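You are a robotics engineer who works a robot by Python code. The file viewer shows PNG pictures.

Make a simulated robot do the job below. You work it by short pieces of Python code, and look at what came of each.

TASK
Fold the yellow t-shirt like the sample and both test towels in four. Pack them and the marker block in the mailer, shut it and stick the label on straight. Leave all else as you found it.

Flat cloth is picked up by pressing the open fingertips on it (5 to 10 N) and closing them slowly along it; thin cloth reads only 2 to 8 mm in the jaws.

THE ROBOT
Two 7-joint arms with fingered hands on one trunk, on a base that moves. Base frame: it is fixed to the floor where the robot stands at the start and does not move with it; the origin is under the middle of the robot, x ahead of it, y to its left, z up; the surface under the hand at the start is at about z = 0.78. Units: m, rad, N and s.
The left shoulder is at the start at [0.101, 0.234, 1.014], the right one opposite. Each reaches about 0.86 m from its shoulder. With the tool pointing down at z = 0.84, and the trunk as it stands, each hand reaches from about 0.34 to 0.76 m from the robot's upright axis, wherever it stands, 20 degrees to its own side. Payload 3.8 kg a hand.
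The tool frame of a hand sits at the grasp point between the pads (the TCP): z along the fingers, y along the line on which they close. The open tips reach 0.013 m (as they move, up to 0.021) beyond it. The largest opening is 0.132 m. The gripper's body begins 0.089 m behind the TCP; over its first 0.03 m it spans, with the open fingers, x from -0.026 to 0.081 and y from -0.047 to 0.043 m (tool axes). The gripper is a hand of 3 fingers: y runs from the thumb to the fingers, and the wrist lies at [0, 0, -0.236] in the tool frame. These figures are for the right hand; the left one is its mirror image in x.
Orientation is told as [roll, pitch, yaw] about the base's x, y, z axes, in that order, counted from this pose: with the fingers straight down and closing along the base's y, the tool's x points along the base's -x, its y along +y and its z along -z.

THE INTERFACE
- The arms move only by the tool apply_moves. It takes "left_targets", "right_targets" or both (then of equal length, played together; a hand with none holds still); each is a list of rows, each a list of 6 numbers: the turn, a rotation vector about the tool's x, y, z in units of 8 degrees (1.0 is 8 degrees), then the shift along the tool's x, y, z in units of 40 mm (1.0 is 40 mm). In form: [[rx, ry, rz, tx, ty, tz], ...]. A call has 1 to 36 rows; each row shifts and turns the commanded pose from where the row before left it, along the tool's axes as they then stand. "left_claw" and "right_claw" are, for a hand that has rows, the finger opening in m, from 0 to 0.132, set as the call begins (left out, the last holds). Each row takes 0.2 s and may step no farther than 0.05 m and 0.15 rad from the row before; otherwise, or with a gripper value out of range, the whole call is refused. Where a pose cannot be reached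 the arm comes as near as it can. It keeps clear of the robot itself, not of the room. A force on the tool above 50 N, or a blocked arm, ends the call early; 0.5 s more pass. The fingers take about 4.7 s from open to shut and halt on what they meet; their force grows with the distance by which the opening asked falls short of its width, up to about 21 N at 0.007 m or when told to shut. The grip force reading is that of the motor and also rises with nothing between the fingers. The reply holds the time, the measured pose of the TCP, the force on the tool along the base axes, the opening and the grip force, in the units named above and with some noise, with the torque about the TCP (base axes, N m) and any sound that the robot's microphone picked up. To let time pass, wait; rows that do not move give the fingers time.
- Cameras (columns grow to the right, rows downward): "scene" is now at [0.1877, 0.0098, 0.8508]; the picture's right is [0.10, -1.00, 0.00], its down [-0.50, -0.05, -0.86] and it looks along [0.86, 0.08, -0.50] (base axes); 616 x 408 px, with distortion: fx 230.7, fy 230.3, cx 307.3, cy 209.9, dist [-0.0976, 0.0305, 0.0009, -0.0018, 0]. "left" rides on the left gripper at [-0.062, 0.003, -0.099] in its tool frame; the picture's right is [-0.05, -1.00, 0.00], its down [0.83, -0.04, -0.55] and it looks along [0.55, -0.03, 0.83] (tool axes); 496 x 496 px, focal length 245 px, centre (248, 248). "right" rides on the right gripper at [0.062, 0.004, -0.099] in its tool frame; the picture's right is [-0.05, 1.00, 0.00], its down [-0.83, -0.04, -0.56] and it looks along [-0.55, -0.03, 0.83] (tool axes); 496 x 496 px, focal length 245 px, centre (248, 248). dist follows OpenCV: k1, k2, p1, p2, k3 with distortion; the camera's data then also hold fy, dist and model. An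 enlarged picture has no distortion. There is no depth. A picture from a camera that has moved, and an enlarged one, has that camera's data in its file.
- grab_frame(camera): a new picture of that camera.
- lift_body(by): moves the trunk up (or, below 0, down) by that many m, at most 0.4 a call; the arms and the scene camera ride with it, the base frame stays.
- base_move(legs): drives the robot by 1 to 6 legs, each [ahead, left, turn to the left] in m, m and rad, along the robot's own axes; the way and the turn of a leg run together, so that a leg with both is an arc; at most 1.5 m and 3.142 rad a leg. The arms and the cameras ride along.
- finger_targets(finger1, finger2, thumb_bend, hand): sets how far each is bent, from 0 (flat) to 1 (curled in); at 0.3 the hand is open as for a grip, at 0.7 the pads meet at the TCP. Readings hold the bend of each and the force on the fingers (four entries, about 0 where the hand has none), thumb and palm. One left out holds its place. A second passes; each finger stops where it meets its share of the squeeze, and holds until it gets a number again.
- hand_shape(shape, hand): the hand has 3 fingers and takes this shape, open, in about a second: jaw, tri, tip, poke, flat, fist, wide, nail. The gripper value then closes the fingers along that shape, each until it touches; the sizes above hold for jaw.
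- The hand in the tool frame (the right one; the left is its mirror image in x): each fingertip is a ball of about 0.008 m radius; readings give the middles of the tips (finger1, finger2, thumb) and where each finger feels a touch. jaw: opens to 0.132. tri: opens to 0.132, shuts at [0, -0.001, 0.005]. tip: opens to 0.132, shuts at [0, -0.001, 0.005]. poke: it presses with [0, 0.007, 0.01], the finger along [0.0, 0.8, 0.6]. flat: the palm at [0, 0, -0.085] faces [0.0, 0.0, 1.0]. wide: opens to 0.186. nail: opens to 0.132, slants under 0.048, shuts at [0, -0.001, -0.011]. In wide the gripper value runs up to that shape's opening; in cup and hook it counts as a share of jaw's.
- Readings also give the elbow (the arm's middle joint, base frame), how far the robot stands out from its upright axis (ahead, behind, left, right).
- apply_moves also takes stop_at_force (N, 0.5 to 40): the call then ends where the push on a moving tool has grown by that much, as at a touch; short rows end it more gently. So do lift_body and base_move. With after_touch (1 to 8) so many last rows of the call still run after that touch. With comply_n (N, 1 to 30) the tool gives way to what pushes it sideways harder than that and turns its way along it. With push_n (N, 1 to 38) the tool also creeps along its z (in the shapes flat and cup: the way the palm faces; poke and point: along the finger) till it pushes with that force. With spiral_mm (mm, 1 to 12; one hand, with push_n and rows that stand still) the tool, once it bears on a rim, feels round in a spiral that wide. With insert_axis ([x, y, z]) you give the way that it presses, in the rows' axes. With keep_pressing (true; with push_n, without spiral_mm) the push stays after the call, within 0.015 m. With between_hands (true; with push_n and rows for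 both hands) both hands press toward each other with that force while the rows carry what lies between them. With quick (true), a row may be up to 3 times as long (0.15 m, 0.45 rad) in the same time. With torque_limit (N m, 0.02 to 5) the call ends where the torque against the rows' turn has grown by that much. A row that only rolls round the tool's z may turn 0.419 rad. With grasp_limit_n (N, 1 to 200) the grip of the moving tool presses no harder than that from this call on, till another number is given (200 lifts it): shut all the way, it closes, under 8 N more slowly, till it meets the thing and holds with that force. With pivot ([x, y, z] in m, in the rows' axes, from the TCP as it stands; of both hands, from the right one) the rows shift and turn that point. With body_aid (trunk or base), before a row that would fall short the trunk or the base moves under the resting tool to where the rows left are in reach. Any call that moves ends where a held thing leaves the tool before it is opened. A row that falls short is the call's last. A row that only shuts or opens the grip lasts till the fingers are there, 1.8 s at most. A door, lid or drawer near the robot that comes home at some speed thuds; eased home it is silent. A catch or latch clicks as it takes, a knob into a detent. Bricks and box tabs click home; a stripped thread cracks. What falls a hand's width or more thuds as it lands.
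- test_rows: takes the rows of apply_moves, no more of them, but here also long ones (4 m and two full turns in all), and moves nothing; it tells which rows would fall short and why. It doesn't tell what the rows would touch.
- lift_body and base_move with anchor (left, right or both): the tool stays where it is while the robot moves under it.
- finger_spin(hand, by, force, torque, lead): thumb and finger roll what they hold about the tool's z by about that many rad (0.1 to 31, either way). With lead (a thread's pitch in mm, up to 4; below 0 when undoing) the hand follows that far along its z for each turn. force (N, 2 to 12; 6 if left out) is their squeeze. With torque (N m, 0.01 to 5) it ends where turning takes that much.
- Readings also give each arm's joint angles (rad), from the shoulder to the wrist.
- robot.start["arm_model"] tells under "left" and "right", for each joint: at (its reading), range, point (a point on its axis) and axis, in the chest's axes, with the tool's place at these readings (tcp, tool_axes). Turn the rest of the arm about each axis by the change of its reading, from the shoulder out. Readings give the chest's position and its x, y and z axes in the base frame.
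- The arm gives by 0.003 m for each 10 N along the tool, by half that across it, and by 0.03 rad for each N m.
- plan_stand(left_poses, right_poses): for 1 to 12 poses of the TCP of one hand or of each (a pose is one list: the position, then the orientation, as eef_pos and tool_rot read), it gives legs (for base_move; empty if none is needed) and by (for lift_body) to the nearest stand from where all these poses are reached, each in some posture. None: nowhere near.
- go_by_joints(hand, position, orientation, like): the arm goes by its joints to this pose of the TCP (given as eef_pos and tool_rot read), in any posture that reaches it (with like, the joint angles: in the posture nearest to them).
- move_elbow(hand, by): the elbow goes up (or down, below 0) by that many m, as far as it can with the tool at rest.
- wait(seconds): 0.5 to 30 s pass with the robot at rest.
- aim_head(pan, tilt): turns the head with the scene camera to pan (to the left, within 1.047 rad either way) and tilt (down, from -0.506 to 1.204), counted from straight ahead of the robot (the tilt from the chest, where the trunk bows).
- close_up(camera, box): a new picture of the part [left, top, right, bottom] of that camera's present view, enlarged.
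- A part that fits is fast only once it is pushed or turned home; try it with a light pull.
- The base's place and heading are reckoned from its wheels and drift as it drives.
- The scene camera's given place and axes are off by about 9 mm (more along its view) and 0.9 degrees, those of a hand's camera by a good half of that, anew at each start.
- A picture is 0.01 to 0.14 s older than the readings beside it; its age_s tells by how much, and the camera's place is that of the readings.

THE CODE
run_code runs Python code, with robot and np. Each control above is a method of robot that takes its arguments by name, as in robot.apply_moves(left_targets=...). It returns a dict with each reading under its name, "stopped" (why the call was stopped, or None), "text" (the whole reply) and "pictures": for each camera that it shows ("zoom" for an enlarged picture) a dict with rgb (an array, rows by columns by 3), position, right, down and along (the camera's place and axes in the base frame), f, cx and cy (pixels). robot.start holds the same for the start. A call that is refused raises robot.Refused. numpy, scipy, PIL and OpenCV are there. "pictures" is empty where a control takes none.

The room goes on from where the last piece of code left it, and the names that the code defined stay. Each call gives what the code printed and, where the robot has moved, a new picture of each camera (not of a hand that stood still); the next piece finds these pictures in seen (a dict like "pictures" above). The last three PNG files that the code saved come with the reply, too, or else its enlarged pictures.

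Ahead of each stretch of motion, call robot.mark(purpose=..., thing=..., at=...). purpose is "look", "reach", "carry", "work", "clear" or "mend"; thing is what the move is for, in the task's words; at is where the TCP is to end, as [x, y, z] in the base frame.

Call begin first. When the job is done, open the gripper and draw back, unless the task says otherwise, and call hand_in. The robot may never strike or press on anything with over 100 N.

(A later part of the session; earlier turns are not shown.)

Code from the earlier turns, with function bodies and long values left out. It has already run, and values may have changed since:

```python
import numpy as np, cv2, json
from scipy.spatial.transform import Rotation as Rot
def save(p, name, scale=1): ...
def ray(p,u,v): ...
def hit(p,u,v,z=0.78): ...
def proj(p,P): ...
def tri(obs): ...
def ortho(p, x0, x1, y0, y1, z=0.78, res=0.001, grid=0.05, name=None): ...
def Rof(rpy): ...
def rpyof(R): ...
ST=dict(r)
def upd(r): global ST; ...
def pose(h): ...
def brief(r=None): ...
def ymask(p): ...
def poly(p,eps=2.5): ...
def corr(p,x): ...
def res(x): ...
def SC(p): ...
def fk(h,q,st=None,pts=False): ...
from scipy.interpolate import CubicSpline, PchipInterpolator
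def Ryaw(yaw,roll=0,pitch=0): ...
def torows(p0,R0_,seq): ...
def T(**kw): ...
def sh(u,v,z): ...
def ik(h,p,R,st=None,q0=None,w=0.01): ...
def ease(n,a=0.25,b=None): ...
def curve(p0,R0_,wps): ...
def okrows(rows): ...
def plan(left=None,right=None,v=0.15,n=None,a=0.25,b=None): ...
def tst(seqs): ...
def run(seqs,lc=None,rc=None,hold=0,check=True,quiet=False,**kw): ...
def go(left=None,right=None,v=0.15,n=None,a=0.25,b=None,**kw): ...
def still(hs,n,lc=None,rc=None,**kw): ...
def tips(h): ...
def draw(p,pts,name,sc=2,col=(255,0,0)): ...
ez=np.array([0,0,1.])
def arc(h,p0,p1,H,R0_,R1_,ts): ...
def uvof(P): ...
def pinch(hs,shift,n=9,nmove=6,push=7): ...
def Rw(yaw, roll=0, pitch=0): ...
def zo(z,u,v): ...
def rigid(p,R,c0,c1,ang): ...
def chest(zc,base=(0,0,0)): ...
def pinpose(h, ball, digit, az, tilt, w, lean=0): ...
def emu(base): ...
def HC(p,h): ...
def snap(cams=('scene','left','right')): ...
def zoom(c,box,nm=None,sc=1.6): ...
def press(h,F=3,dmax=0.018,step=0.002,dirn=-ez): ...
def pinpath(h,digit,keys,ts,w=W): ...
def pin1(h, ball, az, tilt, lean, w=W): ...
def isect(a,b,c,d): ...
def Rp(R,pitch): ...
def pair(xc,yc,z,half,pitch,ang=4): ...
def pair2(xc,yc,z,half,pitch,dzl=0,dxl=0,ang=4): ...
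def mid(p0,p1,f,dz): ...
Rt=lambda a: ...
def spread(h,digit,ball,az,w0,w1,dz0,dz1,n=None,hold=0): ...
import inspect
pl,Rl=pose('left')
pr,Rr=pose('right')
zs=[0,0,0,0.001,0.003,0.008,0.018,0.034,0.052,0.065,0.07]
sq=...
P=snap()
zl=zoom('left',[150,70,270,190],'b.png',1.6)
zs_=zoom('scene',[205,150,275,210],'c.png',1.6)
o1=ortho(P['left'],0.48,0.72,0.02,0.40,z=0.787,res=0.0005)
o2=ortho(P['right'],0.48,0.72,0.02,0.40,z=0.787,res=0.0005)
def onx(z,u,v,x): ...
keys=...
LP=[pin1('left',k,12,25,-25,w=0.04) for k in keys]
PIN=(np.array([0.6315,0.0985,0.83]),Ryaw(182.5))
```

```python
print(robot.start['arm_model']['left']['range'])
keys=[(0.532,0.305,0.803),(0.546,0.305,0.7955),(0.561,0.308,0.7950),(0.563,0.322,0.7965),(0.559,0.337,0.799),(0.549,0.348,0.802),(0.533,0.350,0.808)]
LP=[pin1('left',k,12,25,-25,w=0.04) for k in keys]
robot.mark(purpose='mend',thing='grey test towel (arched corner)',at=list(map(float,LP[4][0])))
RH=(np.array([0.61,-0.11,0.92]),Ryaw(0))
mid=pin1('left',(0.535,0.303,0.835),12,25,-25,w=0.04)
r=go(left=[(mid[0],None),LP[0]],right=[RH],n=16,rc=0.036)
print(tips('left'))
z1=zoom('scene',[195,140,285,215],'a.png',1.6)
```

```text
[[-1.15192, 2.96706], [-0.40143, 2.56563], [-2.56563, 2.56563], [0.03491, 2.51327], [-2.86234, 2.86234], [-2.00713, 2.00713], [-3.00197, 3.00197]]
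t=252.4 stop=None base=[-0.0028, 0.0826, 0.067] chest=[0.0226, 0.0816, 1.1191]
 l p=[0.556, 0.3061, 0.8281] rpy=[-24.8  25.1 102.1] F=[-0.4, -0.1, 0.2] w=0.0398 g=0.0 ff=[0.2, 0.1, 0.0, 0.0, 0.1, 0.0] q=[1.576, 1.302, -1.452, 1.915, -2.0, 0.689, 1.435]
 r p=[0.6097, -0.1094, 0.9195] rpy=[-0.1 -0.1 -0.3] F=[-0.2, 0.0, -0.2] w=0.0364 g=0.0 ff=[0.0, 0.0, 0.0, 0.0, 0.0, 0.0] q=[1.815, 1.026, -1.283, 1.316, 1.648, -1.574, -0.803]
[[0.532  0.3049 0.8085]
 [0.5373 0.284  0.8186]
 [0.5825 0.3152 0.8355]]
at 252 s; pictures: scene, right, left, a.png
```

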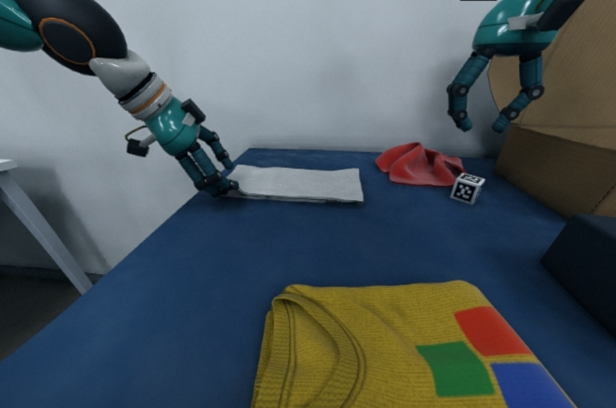

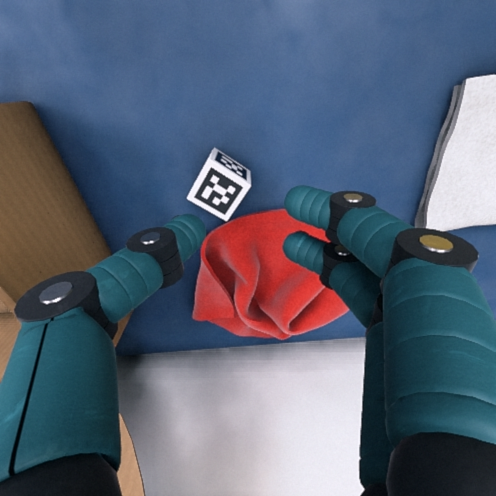

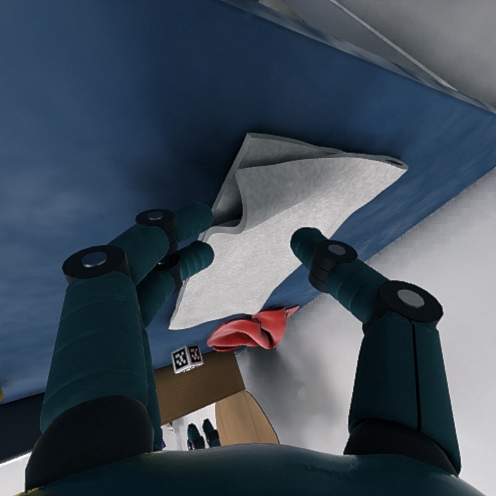

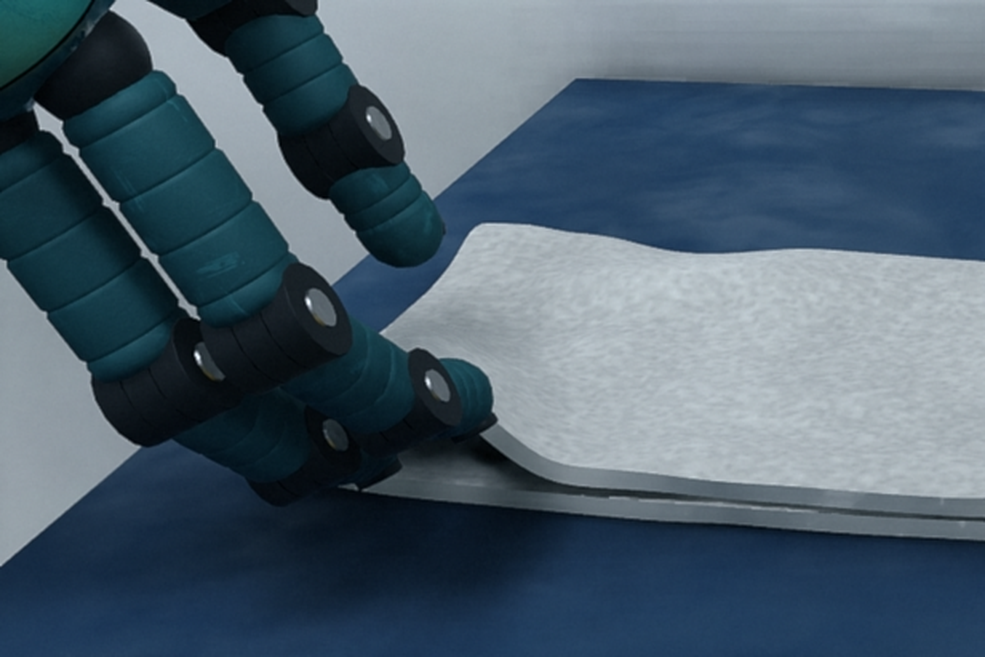

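```python
keys=np.array([(0.532,0.305,0.803,12,-25),(0.546,0.307,0.7958,7,-30),(0.560,0.310,0.7952,5,-32),(0.563,0.323,0.7965,5,-32),(0.560,0.337,0.799,7,-32),(0.550,0.347,0.802,10,-30),(0.533,0.348,0.810,16,-26),(0.525,0.335,0.835,25,-18)])
f=PchipInterpolator(np.linspace(0,1,len(keys)),keys)
sq={'left':[pin1('left',k[:3],k[3],25,k[4],w=0.04) for k in f(np.linspace(0,1,17)[1:])]}
r=run(sq)
z1=zoom('scene',[195,130,375,250],'a.png',1.6)
```

```text
t=256.1 stop=None base=[-0.0028, 0.0825, 0.067] chest=[0.0223, 0.0816, 1.12]
 l p=[0.549, 0.3392, 0.8589] rpy=[-25.2  17.9 115.1] F=[-0.3, -0.2, 0.5] w=0.0398 g=0.0 ff=[0.0, 0.0, 0.0, 0.1, 0.0, 0.0] q=[1.684, 1.326, -1.475, 1.997, -2.075, 0.958, 1.709]
 r p=[0.6097, -0.1093, 0.9196] rpy=[-0.1 -0.2 -0.2] F=[0.0, 0.0, -0.2] w=0.0364 g=0.0 ff=[0.0, 0.0, 0.0, 0.1, 0.1, 0.1] q=[1.813, 1.025, -1.285, 1.314, 1.648, -1.573, -0.805]
at 256 s; pictures: scene, left, a.png
```

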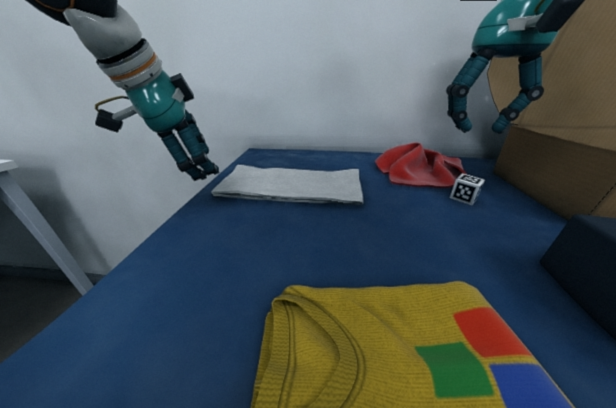

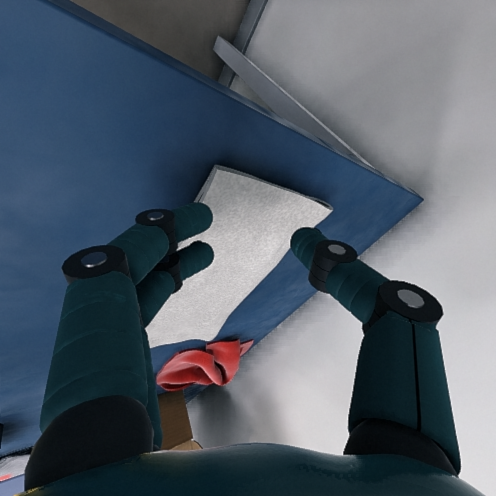

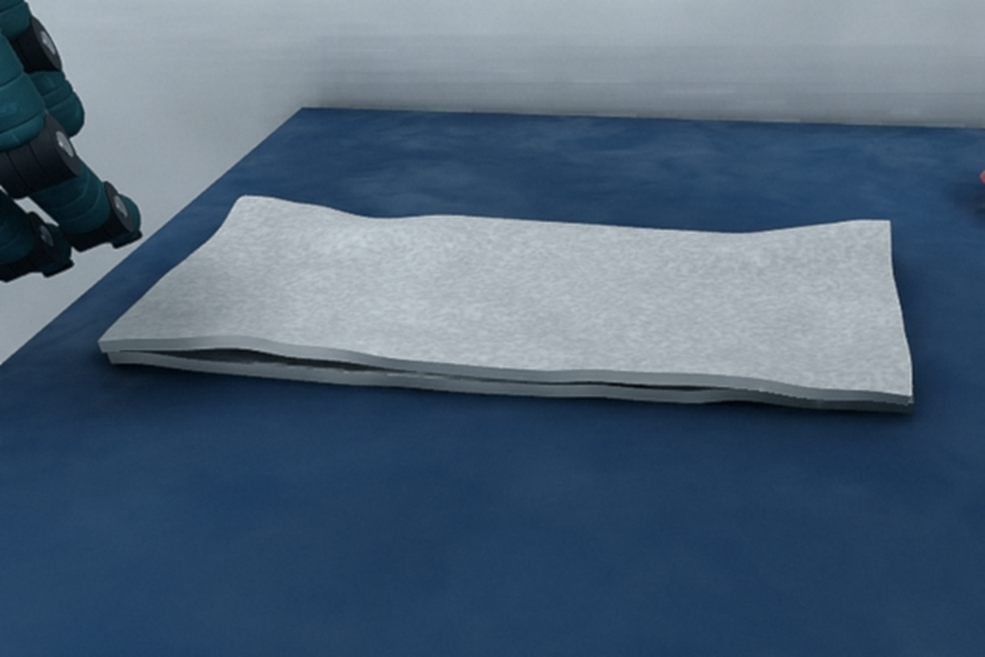

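```python
for yaw in (182.5,2.5):
    p0=np.array([0.6315,0.099,0.803])
    R0=Ryaw(yaw);R1=Rw(yaw,-25,0)
    print(yaw,(R1[:,2]).round(2))
    pe=np.array([0.622,0.268,0.826])
    path=[(np.array([0.59,0.22,0.87]),Ryaw((yaw+115)/2)),(p0+ez*0.03,R0),(p0,R0),(p0+[0,0.012,0],R0)]+arc('left',p0+[0,0.012,0],pe,0.075,R0,R1,np.linspace(0,1,7)[1:])
    print(T(left=path))
```

```text
182.5 [ 0.   -0.42 -0.91]
left hand would fall short: row 8, 9, 10 (row 8: joint 5 at its end (1 is at the shoulder); short by 0.008 m and 0.105 rad; another posture of the arm reaches the last pose; with body_aid the robot looks for a place from which the rows are in reach)
left fingertips at the last pose, as now bent (base frame): [[0.556, 0.376, 0.758], [0.568, 0.379, 0.779], [0.544, 0.431, 0.771]]
2.5 [ 0.   -0.42 -0.91]
left hand would fall short: row 8, 9, 10 (row 8: joint 5 at its end (1 is at the shoulder); short by 0.009 m and 0.017 rad; another posture of the arm reaches the last pose; with body_aid the robot looks for a place from which the rows are in reach)
left fingertips at the last pose, as now bent (base frame): [[0.554, 0.434, 0.782], [0.543, 0.431, 0.761], [0.564, 0.378, 0.771]]
at 256 s; pictures: scene
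```

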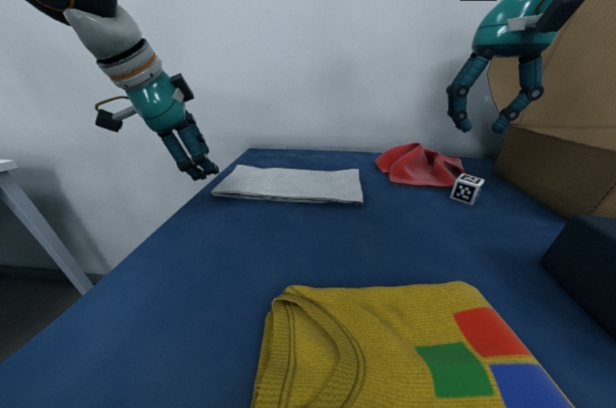

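```python
for p,R in path: print(p.round(3),rpyof(R) if 1 else '')
```

```text
[0.59 0.22 0.87] [0.     0.     1.0254]
[0.632 0.099 0.833] [0. 0. 0.]
[0.632 0.099 0.803] [0. 0. 0.]
[0.632 0.111 0.803] [0. 0. 0.]
[0.63  0.128 0.843] [-0.0727  0.0018  0.0071]
[0.629 0.155 0.874] [-0.1454  0.0042  0.014 ]
[0.627 0.19  0.89 ] [-0.2181  0.0071  0.0208]
[0.625 0.224 0.884] [-0.2907  0.0104  0.0273]
[0.623 0.251 0.861] [-0.3634  0.0142  0.0336]
[0.622 0.268 0.826] [-0.436   0.0184  0.0395]
at 256 s; pictures: none, as the robot has not moved
```

```python
for yaw in (182.5,2.5):
  for lean in (0,-10,-18):
    p0=np.array([0.6315,0.099,0.803])
    R0=Ryaw(yaw);R1=Rw(yaw,lean,0)
    pe=np.array([0.622,0.268,0.826])
    path=[(np.array([0.59,0.22,0.87]),Ryaw((yaw+115)/2)),(p0+ez*0.03,R0),(p0,R0),(p0+[0,0.012,0],R0)]+arc('left',p0+[0,0.012,0],pe,0.075,R0,R1,np.linspace(0,1,7)[1:])+[(pe+[0,0.01,0.06],R1)]
    print(yaw,lean,T(left=path))
```

```text
182.5 0 left hand would fall short: row 9, 10, 11 (row 9: joint 7 at its end (1 is at the shoulder); short by 0.027 m and 0.384 rad; another posture of the arm reaches the last pose; with body_aid the robot looks for a place from which the rows are in reach)
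left fingertips at the last pose, as now bent (base frame): [[0.604, 0.24, 0.875], [0.628, 0.242, 0.875], [0.612, 0.298, 0.88]]
182.5 -10 left hand would fall short: row 9, 10, 11 (row 9: joint 5, 7 at its end (1 is at the shoulder); short by 0.011 m and 0.14 rad; another posture of the arm reaches the last pose; with body_aid the robot looks for a place from which the rows are in reach)
left fingertips at the last pose, as now bent (base frame): [[0.504, 0.381, 0.797], [0.516, 0.384, 0.818], [0.507, 0.439, 0.8]]
182.5 -18 left hand would fall short: row 9, 10, 11 (row 9: joint 7 at its end (1 is at the shoulder); short by 0.024 m and 0.349 rad; another posture of the arm reaches the last pose; with body_aid the robot looks for a place from which the rows are in reach)
left fingertips at the last pose, as now bent (base frame): [[0.598, 0.234, 0.88], [0.622, 0.235, 0.879], [0.606, 0.291, 0.869]]
2.5 0 every row is in reach
left fingertips at the last pose, as now bent (base frame): [[0.615, 0.289, 0.877], [0.591, 0.288, 0.876], [0.608, 0.232, 0.87]]
2.5 -10 every row is in reach
left fingertips at the last pose, as now bent (base frame): [[0.612, 0.287, 0.87], [0.588, 0.285, 0.871], [0.605, 0.229, 0.873]]
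2.5 -18 every row is in reach
left fingertips at the last pose, as now bent (base frame): [[0.608, 0.283, 0.865], [0.584, 0.281, 0.867], [0.602, 0.226, 0.874]]
at 256 s; pictures: scene
```

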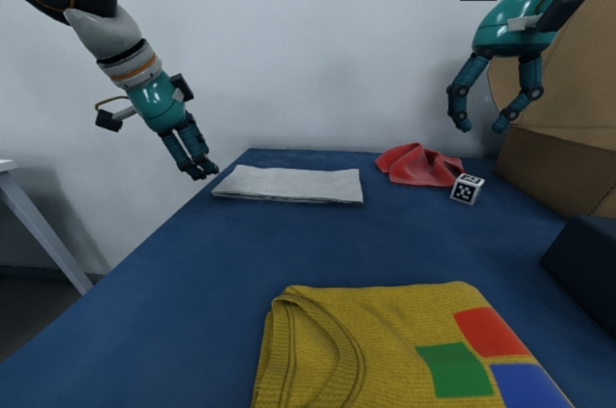

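```python
R0=Ryaw(2.5)
robot.mark(purpose='reach',thing='grey test towel',at=[0.6315,0.099,0.803])
r=go(left=[(np.array([0.60,0.20,0.875]),None),(np.array([0.6315,0.100,0.822]),R0)],n=16,lc=0.036)
P=snap(['left','right'])
o1=ortho(P['left'],0.50,0.74,0.0,0.38,z=0.789,res=0.0005)
o2=ortho(P['right'],0.50,0.74,0.0,0.38,z=0.789,res=0.0005)
save(np.vstack([o1,o2]),'a.png');print(tips('left'))
```

```text
t=260.9 stop=None base=[-0.0028, 0.0825, 0.067] chest=[0.0194, 0.0811, 1.1203]
 l p=[0.5565, 0.0897, 0.7988] rpy=[ 8.7 -5.4  2.7] F=[5.8, -5.2, 47.7] w=0.0356 g=0.0 ff=[0.0, 0.1, 0.0, 0.0, 0.0, 0.0] q=[1.92, 0.326, -1.607, 1.07, -1.592, 1.377, -0.419]
 r p=[0.6075, -0.1096, 0.9191] rpy=[-0.1 -0.2 -0.2] F=[-0.1, 0.0, -0.3] w=0.0364 g=0.1 ff=[0.1, 0.1, 0.0, 0.0, 0.0, 0.0] q=[1.808, 1.021, -1.286, 1.312, 1.648, -1.571, -0.805]
[[0.556  0.1203 0.7983]
 [0.5344 0.1086 0.7955]
 [0.5657 0.0729 0.7963]]
at 261 s; pictures: scene, left, a.png
```

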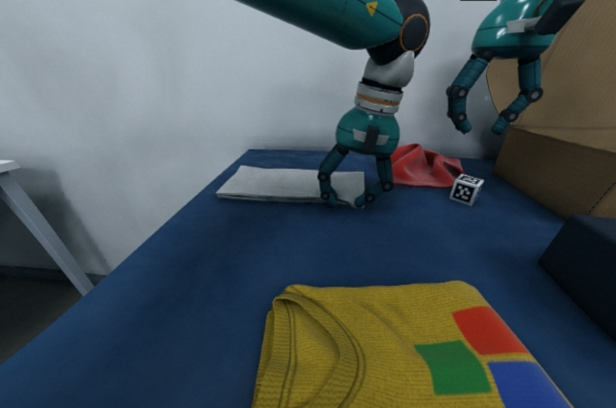

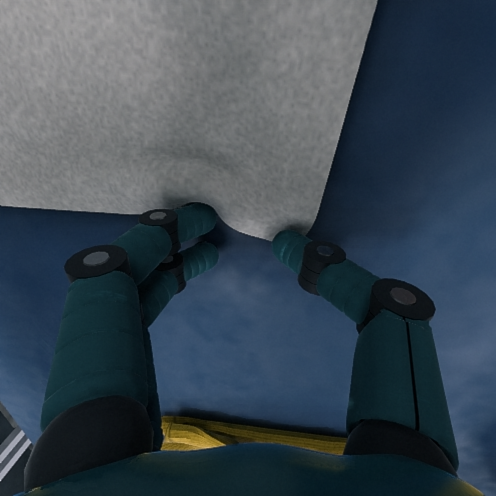

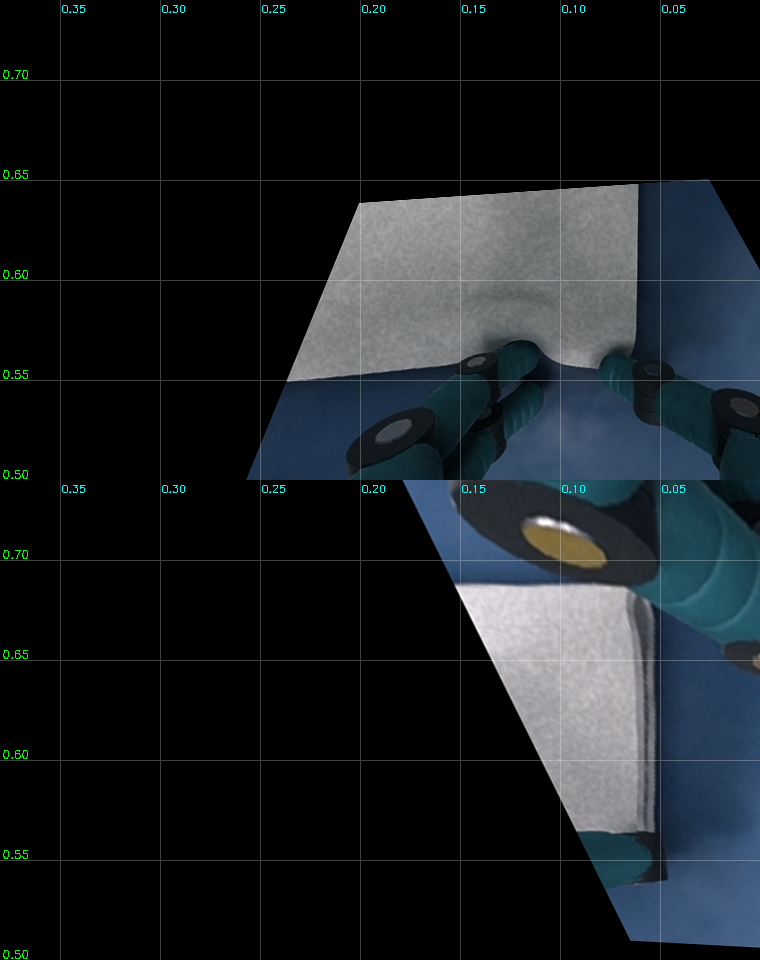

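```python
R0=np.diag([-1.,1.,-1.])
print(pose('left'), ST['left_tool_rot'] if 'left_tool_rot' in ST else ST.keys())
p,R=pose('left')
assert abs(R[2,2]+1)<0.03 and R[1,1]>0.95
robot.mark(purpose='mend',thing='grey test towel',at=list(map(float,p+ez*0.035)))
r=run({'left':[(p+ez*z,R) for z in (0.006,0.016,0.028,0.036)]})
print(tips('left'))
```

```text
(array([0.5565, 0.0897, 0.7988]), array([[-0.9945, -0.0606,  0.0856],
       [-0.0468,  0.9867,  0.1556],
       [-0.0939,  0.1507, -0.9841]])) [0.152, -0.094, 0.047]
t=261.6 stop=stopped in row 1 (left hand): the force on the tool passed its limit at 50 N (the readings are from after the stop); the commanded pose is now the measured one base=[-0.0029, 0.0827, 0.067] chest=[0.0211, 0.0823, 1.1195]
 l p=[0.5601, 0.0915, 0.8076] rpy=[ 7.5 -5.9  2.7] F=[-0.5, 4.0, 16.9] w=0.0356 g=0.0 ff=[0.0, 0.0, 0.0, 0.0, 0.0, 0.0] q=[1.934, 0.354, -1.597, 1.103, -1.59, 1.372, -0.414]
 r p=[0.6084, -0.1082, 0.919] rpy=[-0.2 -0.3 -0.1] F=[-0.3, 0.0, -0.3] w=0.0364 g=0.0 ff=[0.1, 0.1, 0.0, 0.1, 0.1, 0.0] q=[1.812, 1.026, -1.285, 1.321, 1.646, -1.571, -0.801]
[[0.5707 0.1186 0.807 ]
 [0.5467 0.1174 0.8055]
 [0.5628 0.0587 0.796 ]]
at 262 s; hardest force stop 50 N; pictures: scene, left
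```

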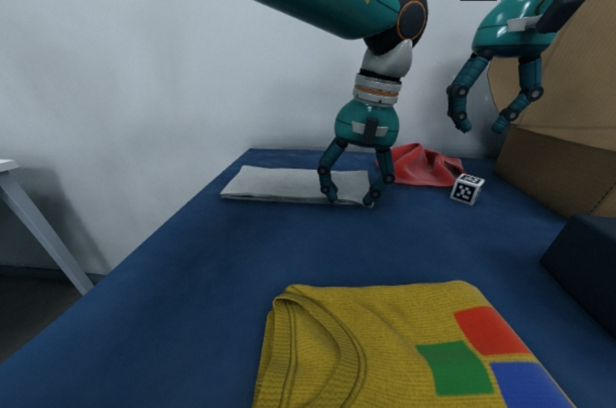

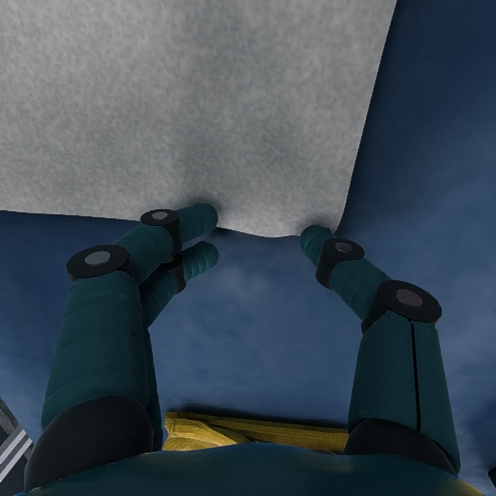

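```python
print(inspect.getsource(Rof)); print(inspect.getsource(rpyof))
def Rof(rpy,_R=np.diag([-1.,1.,-1.])): return Rot.from_euler('xyz',rpy).as_matrix()@_R
def rpyof(R,_R=np.diag([-1.,1.,-1.])): return Rot.from_matrix(R@_R.T).as_euler('xyz')
p,R=pose('left');print(R.round(3))
assert abs(R[2,2]+1)<0.03 and R[1,1]>0.95
r=run({'left':[(p+ez*z,R) for z in (0.005,0.014,0.026,0.034)]})
print(tips('left'))
P=snap()
o1=ortho(P['left'],0.50,0.74,0.0,0.38,z=0.789,res=0.0005)
o2=ortho(P['scene'],0.50,0.74,0.0,0.38,z=0.789,res=0.0005)
save(np.vstack([o1,o2]),'a.png')
z1=zoom('scene',[205,130,385,250],'b.png',1.6)
import types
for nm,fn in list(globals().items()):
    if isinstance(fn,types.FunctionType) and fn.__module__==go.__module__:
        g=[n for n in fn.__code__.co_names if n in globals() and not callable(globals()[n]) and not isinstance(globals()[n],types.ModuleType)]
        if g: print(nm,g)
```

```text
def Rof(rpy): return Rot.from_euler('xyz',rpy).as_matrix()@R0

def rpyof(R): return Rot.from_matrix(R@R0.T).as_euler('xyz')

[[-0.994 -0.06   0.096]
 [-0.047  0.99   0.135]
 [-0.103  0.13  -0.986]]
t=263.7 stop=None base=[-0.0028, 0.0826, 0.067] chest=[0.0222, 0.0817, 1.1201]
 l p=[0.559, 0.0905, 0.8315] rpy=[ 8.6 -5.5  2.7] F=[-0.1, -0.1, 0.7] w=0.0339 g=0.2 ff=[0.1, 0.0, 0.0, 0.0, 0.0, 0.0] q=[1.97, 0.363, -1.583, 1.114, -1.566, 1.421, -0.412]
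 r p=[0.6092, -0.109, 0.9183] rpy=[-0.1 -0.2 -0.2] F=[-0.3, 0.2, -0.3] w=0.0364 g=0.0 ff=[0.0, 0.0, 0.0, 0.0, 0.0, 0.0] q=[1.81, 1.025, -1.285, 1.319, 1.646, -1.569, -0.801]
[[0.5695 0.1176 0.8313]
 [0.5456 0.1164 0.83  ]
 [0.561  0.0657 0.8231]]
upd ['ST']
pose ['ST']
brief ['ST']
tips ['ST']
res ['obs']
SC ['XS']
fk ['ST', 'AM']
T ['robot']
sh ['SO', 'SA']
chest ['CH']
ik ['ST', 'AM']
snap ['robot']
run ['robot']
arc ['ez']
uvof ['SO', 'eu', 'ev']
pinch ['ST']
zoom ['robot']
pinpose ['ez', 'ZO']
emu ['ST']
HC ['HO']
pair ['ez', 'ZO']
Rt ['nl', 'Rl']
at 264 s; pictures: scene, left, a.png, b.png
```

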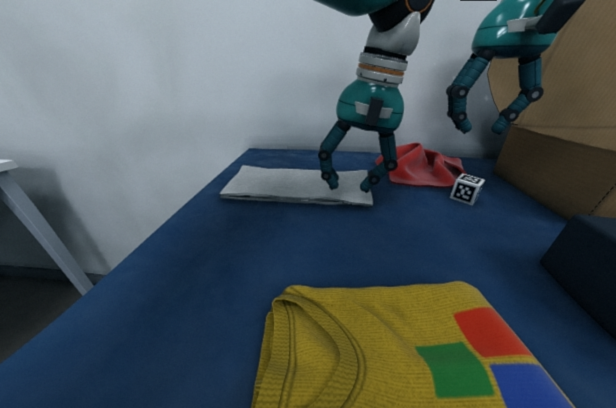

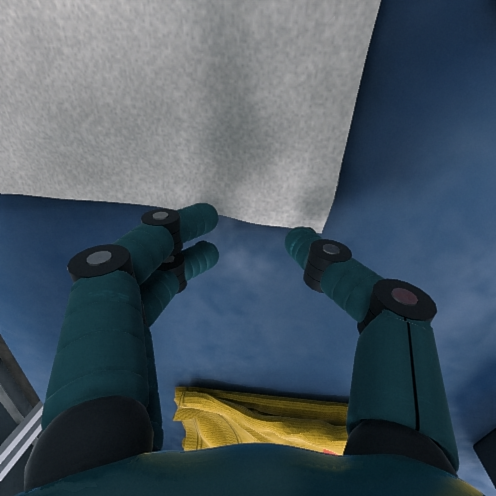

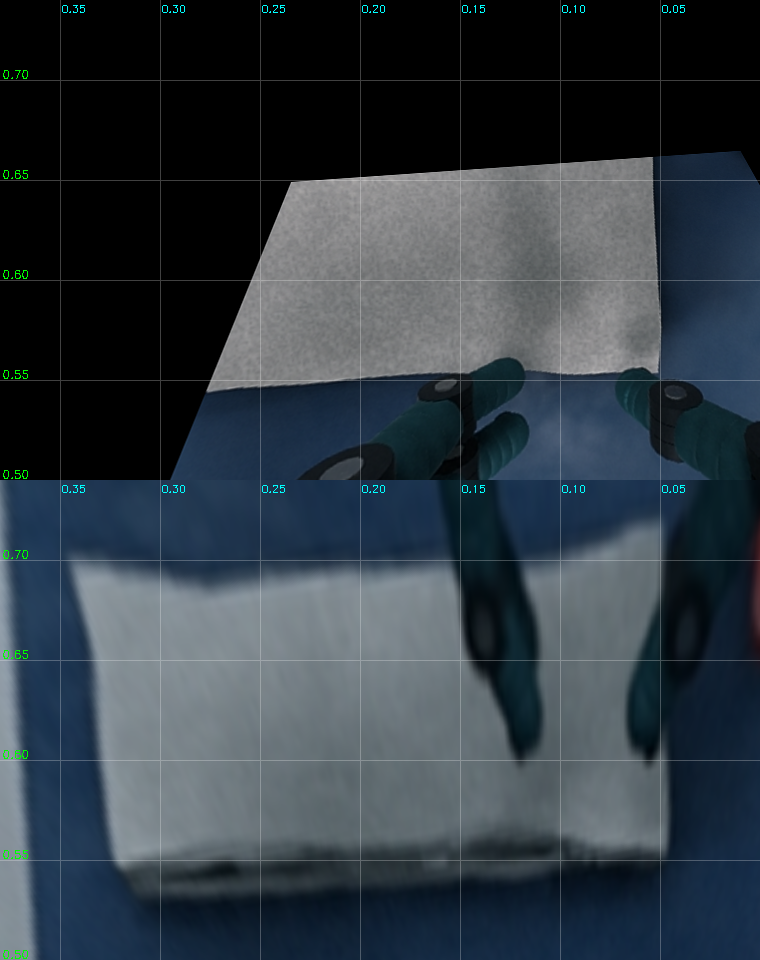

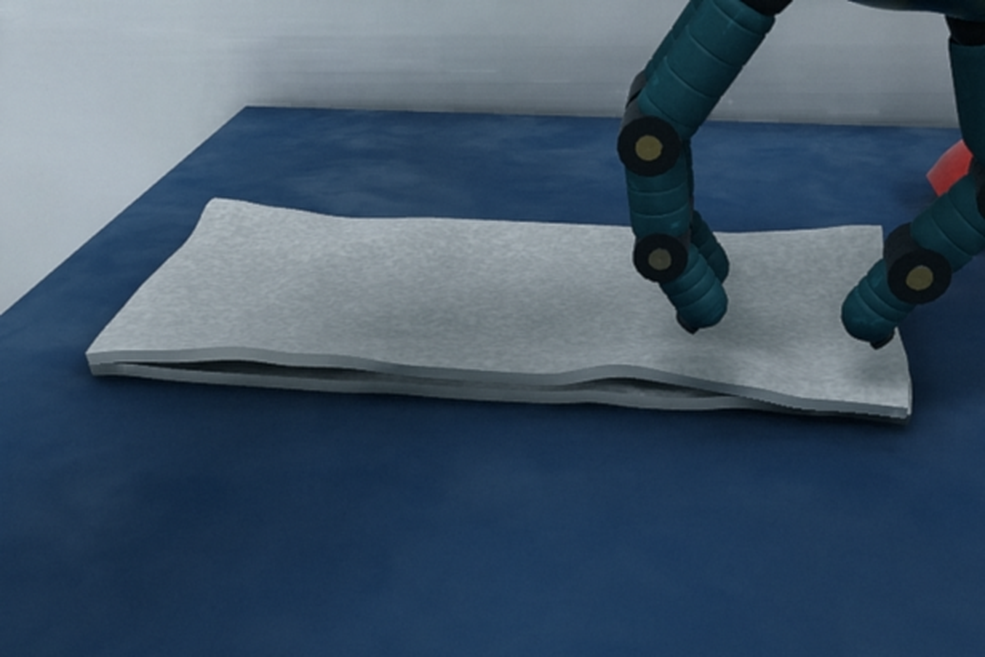

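```python
Ra=Ryaw(2.0)
pp=np.array([0.624,0.0915,0.806])
robot.mark(purpose='reach',thing='grey test towel',at=list(map(float,pp)))
r=go(left=[(np.array([0.605,0.0915,0.828]),None),(np.array([0.623,0.0915,0.816]),Ra),(pp,Ra)],n=7,lc=0.038)
p,R=pose('left');print(tips('left'))
assert np.linalg.norm(p-pp)<0.004
r=pinch(['left'],{'left':(0,0.013,0)},push=7)
z1=zoom('scene',[260,130,400,225],'a.png',1.6)
```

```text
t=265.6 stop=None base=[-0.0028, 0.0826, 0.067] chest=[0.0219, 0.0815, 1.1201]
 l p=[0.6234, 0.0912, 0.8062] rpy=[0.1 0.1 2.1] F=[-0.8, -0.3, 1.8] w=0.0367 g=0.1 ff=[0.0, 0.0, 0.1, 0.0, 0.0, 0.1] q=[1.897, 0.066, -1.473, 0.269, -1.445, 1.414, -1.016]
 r p=[0.6089, -0.1091, 0.9181] rpy=[-0.1 -0.2 -0.2] F=[-0.3, 0.1, -0.3] w=0.0364 g=0.0 ff=[0.0, 0.0, 0.1, 0.0, 0.0, 0.0] q=[1.81, 1.025, -1.285, 1.319, 1.646, -1.569, -0.801]
[[0.6342 0.1186 0.8012]
 [0.6103 0.1183 0.8008]
 [0.6246 0.0633 0.8026]]
t=266.9 stop=None base=[-0.0028, 0.0826, 0.067] chest=[0.0217, 0.0816, 1.12]
 l p=[0.6232, 0.0908, 0.8038] rpy=[0.1 0.  2.1] F=[-0.7, -0.3, 6.3] w=0.0384 g=0.0 ff=[0.1, 0.1, 0.0, 0.0, 0.1, 0.1] q=[1.894, 0.045, -1.473, 0.227, -1.445, 1.412, -1.035]
 r p=[0.6094, -0.109, 0.918] rpy=[-0.1 -0.2 -0.2] F=[-0.3, 0.0, -0.3] w=0.0364 g=0.1 ff=[0.0, 0.1, 0.1, 0.0, 0.0, 0.0] q=[1.81, 1.023, -1.285, 1.314, 1.646, -1.569, -0.805]
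t=269.1 stop=None base=[-0.0028, 0.0826, 0.067] chest=[0.0218, 0.0816, 1.1199]
 l p=[0.6233, 0.1048, 0.8044] rpy=[0.1 0.1 2.1] F=[-0.6, 0.2, 6.6] w=0.0022 g=21.1 ff=[0.0, 0.1, 0.0, 0.0, 0.0, 0.0] q=[1.881, 0.168, -1.482, 0.44, -1.454, 1.398, -0.946]
 r p=[0.6094, -0.1089, 0.918] rpy=[-0.1 -0.2 -0.2] F=[-0.2, -0.1, -0.3] w=0.0364 g=0.0 ff=[0.1, 0.0, 0.0, 0.1, 0.1, 0.0] q=[1.81, 1.023, -1.285, 1.314, 1.646, -1.571, -0.803]
left [[-0.0129, 0.0079, 0.0053], [0.0119, 0.0075, 0.0062], [0.0003, -0.0138, 0.0048]]
at 269 s; pictures: scene, left, a.png
```

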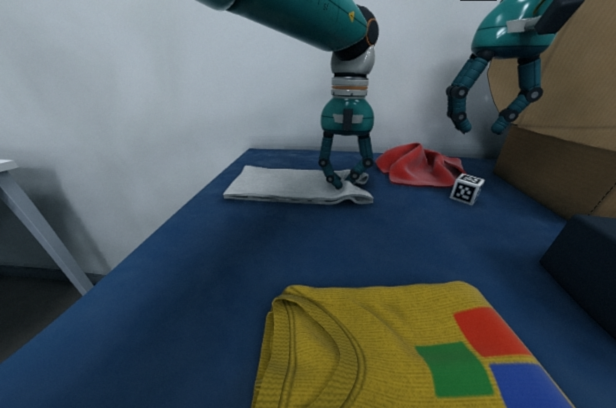

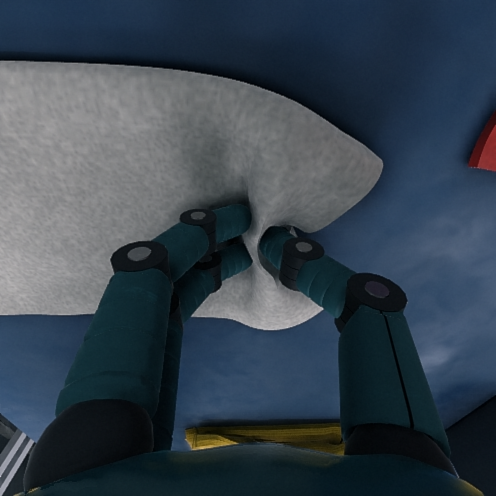

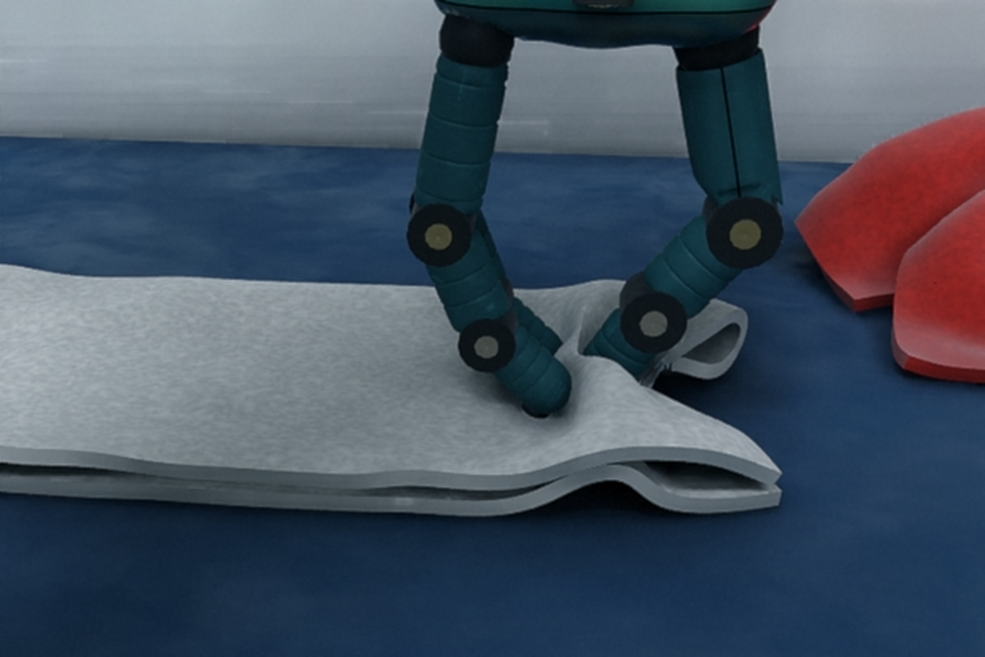

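```python
pa,Ra=pose('left')
pe=np.array([0.613,0.253,0.828]);Rb=Rw(2.0,-15,0)
robot.mark(purpose='work',thing='grey test towel',at=list(map(float,pe)))
ts=0.72*ease(11,0.25,0.15)
sq={'left':arc('left',pa,pe,0.08,Ra,Rb,ts)}
print(tst({'left':arc('left',pa,pe,0.08,Ra,Rb,np.linspace(0.05,1,20))}))
r=run(sq)
z1=zoom('scene',[200,100,380,220],'a.png',1.6)
```

```text
['every row is in reach']
t=272.6 stop=None base=[-0.0028, 0.0826, 0.067] chest=[0.0222, 0.0816, 1.12]
 l p=[0.6157, 0.2204, 0.8822] rpy=[-10.9   0.7   1.8] F=[-0.2, -0.2, 0.4] w=0.002 g=21.2 ff=[0.0, 0.1, 0.0, 0.0, 0.1, 0.0] q=[1.847, 0.726, -1.356, 1.035, -1.354, 1.401, -0.922]
 r p=[0.6099, -0.1091, 0.9179] rpy=[-0.1 -0.2 -0.2] F=[-0.2, -0.1, -0.2] w=0.0364 g=0.1 ff=[0.1, 0.0, 0.1, 0.0, 0.1, 0.0] q=[1.81, 1.023, -1.285, 1.314, 1.646, -1.571, -0.803]
at 273 s; pictures: scene, left, a.png
```

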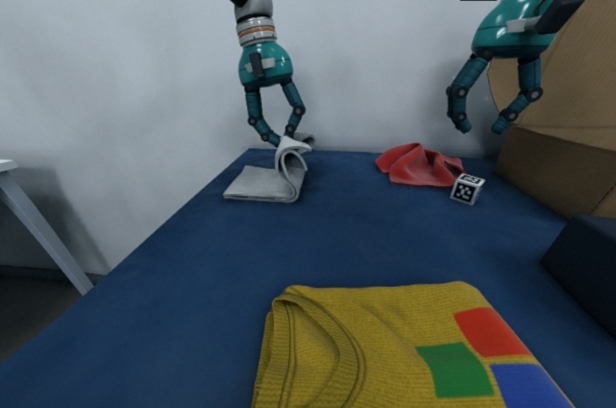

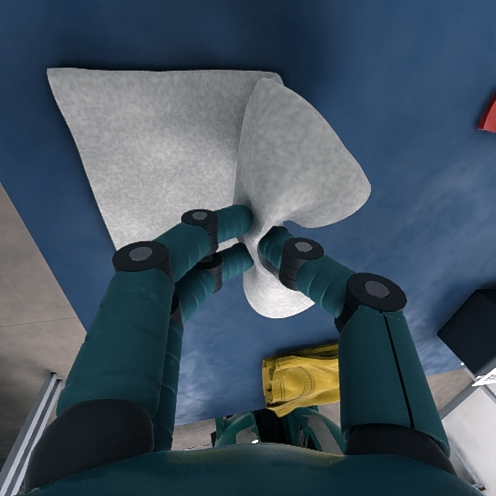

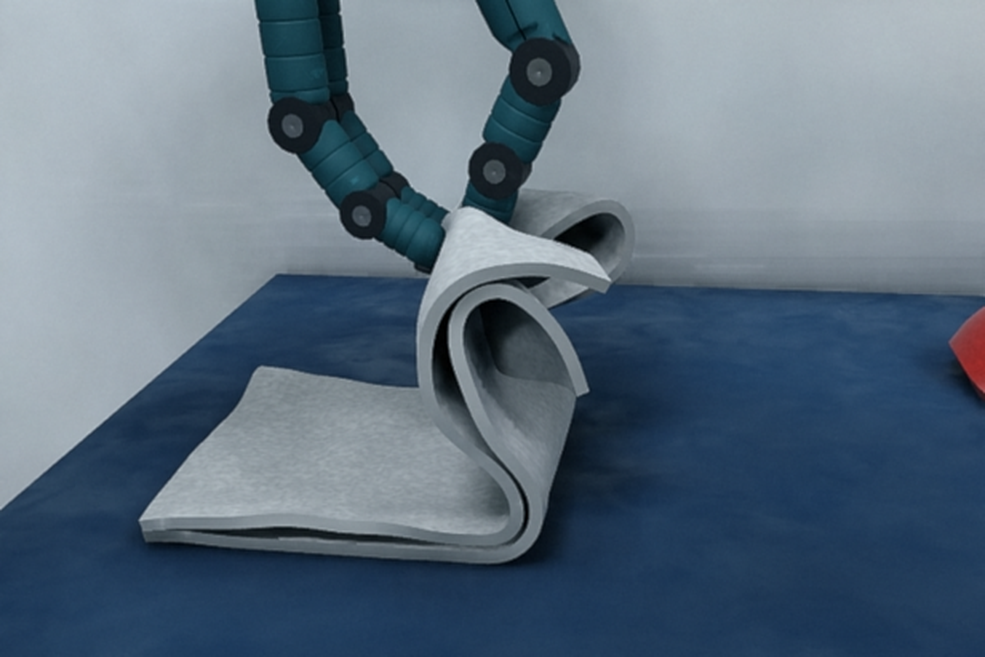

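```python
pa,Ra=pose('left')
pe=np.array([0.613,0.259,0.836]);Rb=Rw(2.0,-52,0)
sq=plan(left=[(np.array([0.614,0.246,0.865]),None),(pe,Rb)],n=8)
print(tst(sq))
print(T(left=sq['left']+[(pe+[0,0.05,0.03],Rb),(pe+[0,0.09,0.07],Rb)]))
r=run(sq)
z1=zoom('scene',[190,110,340,210],'a.png',1.6)
```

```text
['every row is in reach']
every row is in reach
left fingertips at the last pose, as now bent (base frame): [[0.625, 0.35, 0.897], [0.601, 0.348, 0.899], [0.613, 0.338, 0.913]]
t=274.7 stop=None base=[-0.0028, 0.0826, 0.067] chest=[0.0221, 0.0817, 1.12]
 l p=[0.6131, 0.2594, 0.8362] rpy=[-52.    1.2   1.4] F=[0.0, -0.2, 0.2] w=0.0013 g=20.9 ff=[0.1, 0.0, 0.1, 0.0, 0.0, 0.0] q=[1.438, 0.81, -0.986, 0.815, -0.906, 1.314, -1.529]
 r p=[0.6098, -0.1091, 0.918] rpy=[-0.1 -0.2 -0.2] F=[-0.4, 0.0, -0.2] w=0.0364 g=0.0 ff=[0.1, 0.1, 0.0, 0.0, 0.0, 0.1] q=[1.81, 1.023, -1.285, 1.316, 1.646, -1.571, -0.803]
at 275 s; pictures: scene, left, a.png
```

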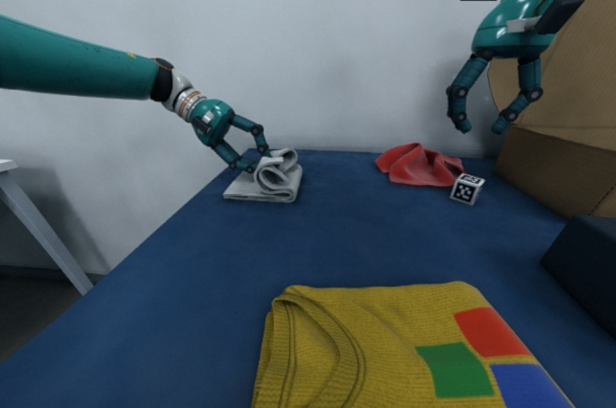

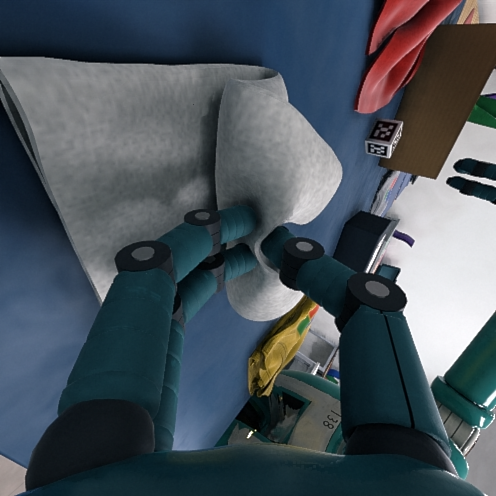

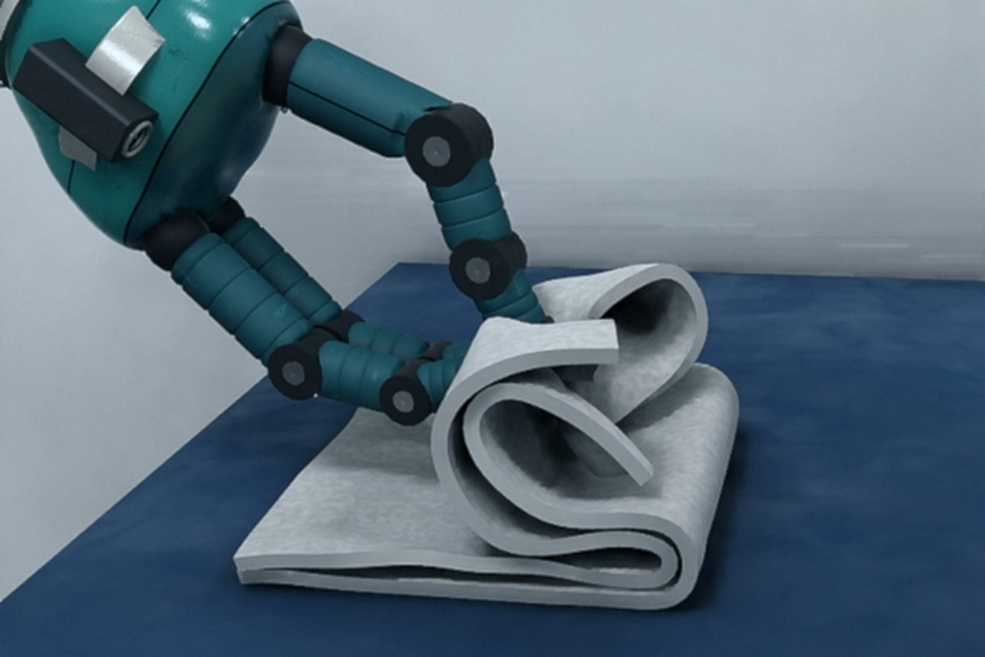

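```python
for nm,(u,v) in dict(left=(236,575),fold=(697,565),curl=(433,440),tipo=(617,345),tipi=(650,478)).items(): print(nm,onx(z1,u,v,0.548).round(4))
P=snap(['left'])
print(hit(P['left'],0,58,0.79),hit(P['left'],283,80,0.795),hit(P['left'],100,300,0.79))
```

```text
left [0.548  0.3156 0.781 ]
fold [0.548  0.1772 0.7969]
curl [0.548 0.249 0.828]
tipo [0.548  0.1962 0.8575]
tipi [0.548  0.1892 0.8216]
[0.6773 0.3173 0.79  ] [0.6818 0.1835 0.795 ] [0.5863 0.3136 0.79  ]
at 275 s; pictures: none, as the robot has not moved
```

```python
pa,Ra=pose('left')
robot.mark(purpose='clear',thing='grey test towel',at=[0.613,0.33,0.90])
offs=[(0.002,0.001),(0.006,0.003),(0.011,0.006),(0.017,0.010),(0.024,0.016),(0.033,0.025),(0.044,0.037),(0.055,0.050),(0.064,0.060),(0.068,0.065)]
sq={'left':[(pa+np.array([0,a,b]),Rw(2.0,-52+12*max(0,(i-4)/5),0)) for i,(a,b) in enumerate(offs)]}
r=run(sq,lc=0.04)
z1=zoom('scene',[190,110,340,210],'a.png',1.6)
```

```text
t=277.3 stop=None base=[-0.0028, 0.0826, 0.067] chest=[0.0222, 0.0816, 1.12]
 l p=[0.6131, 0.3267, 0.9013] rpy=[-40.1   1.4   1.6] F=[-0.3, -0.5, 0.2] w=0.0412 g=0.0 ff=[0.1, 0.0, 0.0, 0.0, 0.0, 0.0] q=[1.581, 0.958, -1.045, 0.878, -1.009, 1.445, -1.405]
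 r p=[0.6099, -0.1091, 0.9177] rpy=[-0.1 -0.2 -0.2] F=[-0.5, 0.1, -0.4] w=0.0364 g=0.1 ff=[0.0, 0.0, 0.0, 0.0, 0.0, 0.0] q=[1.81, 1.023, -1.285, 1.314, 1.646, -1.571, -0.803]
at 277 s; pictures: scene, left, a.png
```

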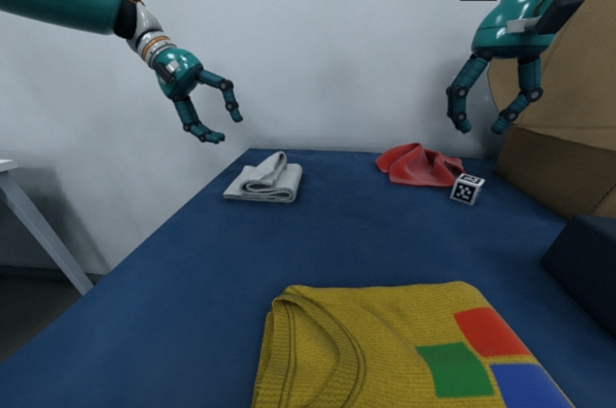

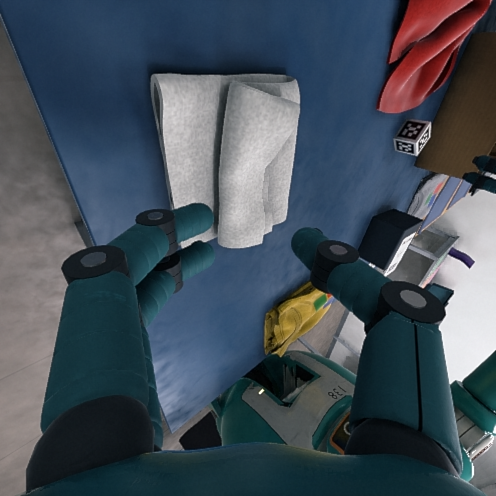

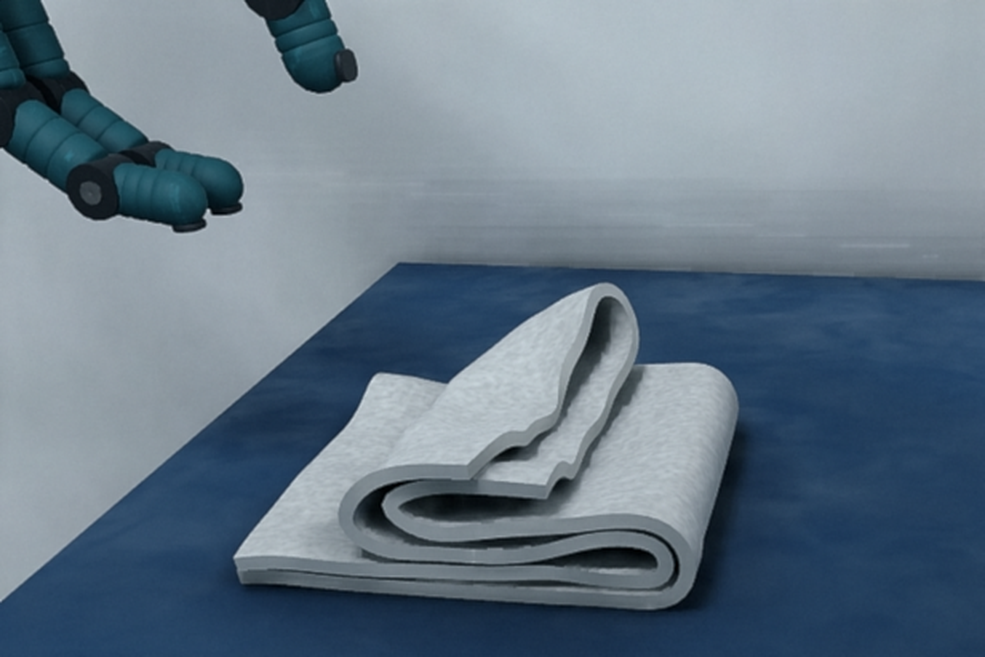

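```python
zl=zoom('left',[140,55,340,255],'b.png',1.6)
for nm,(u,v) in dict(left=(236,575),fold=(697,565),foldtop=(630,515),top=(500,527),curl=(340,515),tipo=(472,470),tipi=(548,492)).items(): print(nm,onx(z1,u,v,0.548).round(4))
for x in (0.58,0.60,0.62,0.64,0.66): print(x,onx(z1,570,478,x).round(3),onx(z1,600,425,x).round(3),onx(z1,635,370,x).round(3))
o1=ortho(zl,0.52,0.72,0.14,0.36,z=0.82,res=0.0004,grid=0.02,name='a.png')
```

```text
left [0.548  0.3157 0.7808]
fold [0.548  0.1773 0.7967]
foldtop [0.548  0.1954 0.8102]
top [0.548  0.2327 0.8034]
curl [0.548  0.2797 0.8031]
tipo [0.548  0.239  0.8199]
tipi [0.548  0.218  0.8151]
0.58 [0.58  0.222 0.805] [0.58  0.212 0.822] [0.58  0.201 0.839]
0.6 [0.6   0.229 0.796] [0.6   0.218 0.814] [0.6   0.207 0.832]
0.62 [0.62  0.236 0.787] [0.62  0.225 0.806] [0.62  0.212 0.824]
0.64 [0.64  0.243 0.777] [0.64  0.231 0.797] [0.64  0.218 0.817]
0.66 [0.66  0.249 0.768] [0.66  0.237 0.789] [0.66  0.224 0.81 ]
at 277 s; pictures: b.png, a.png
```

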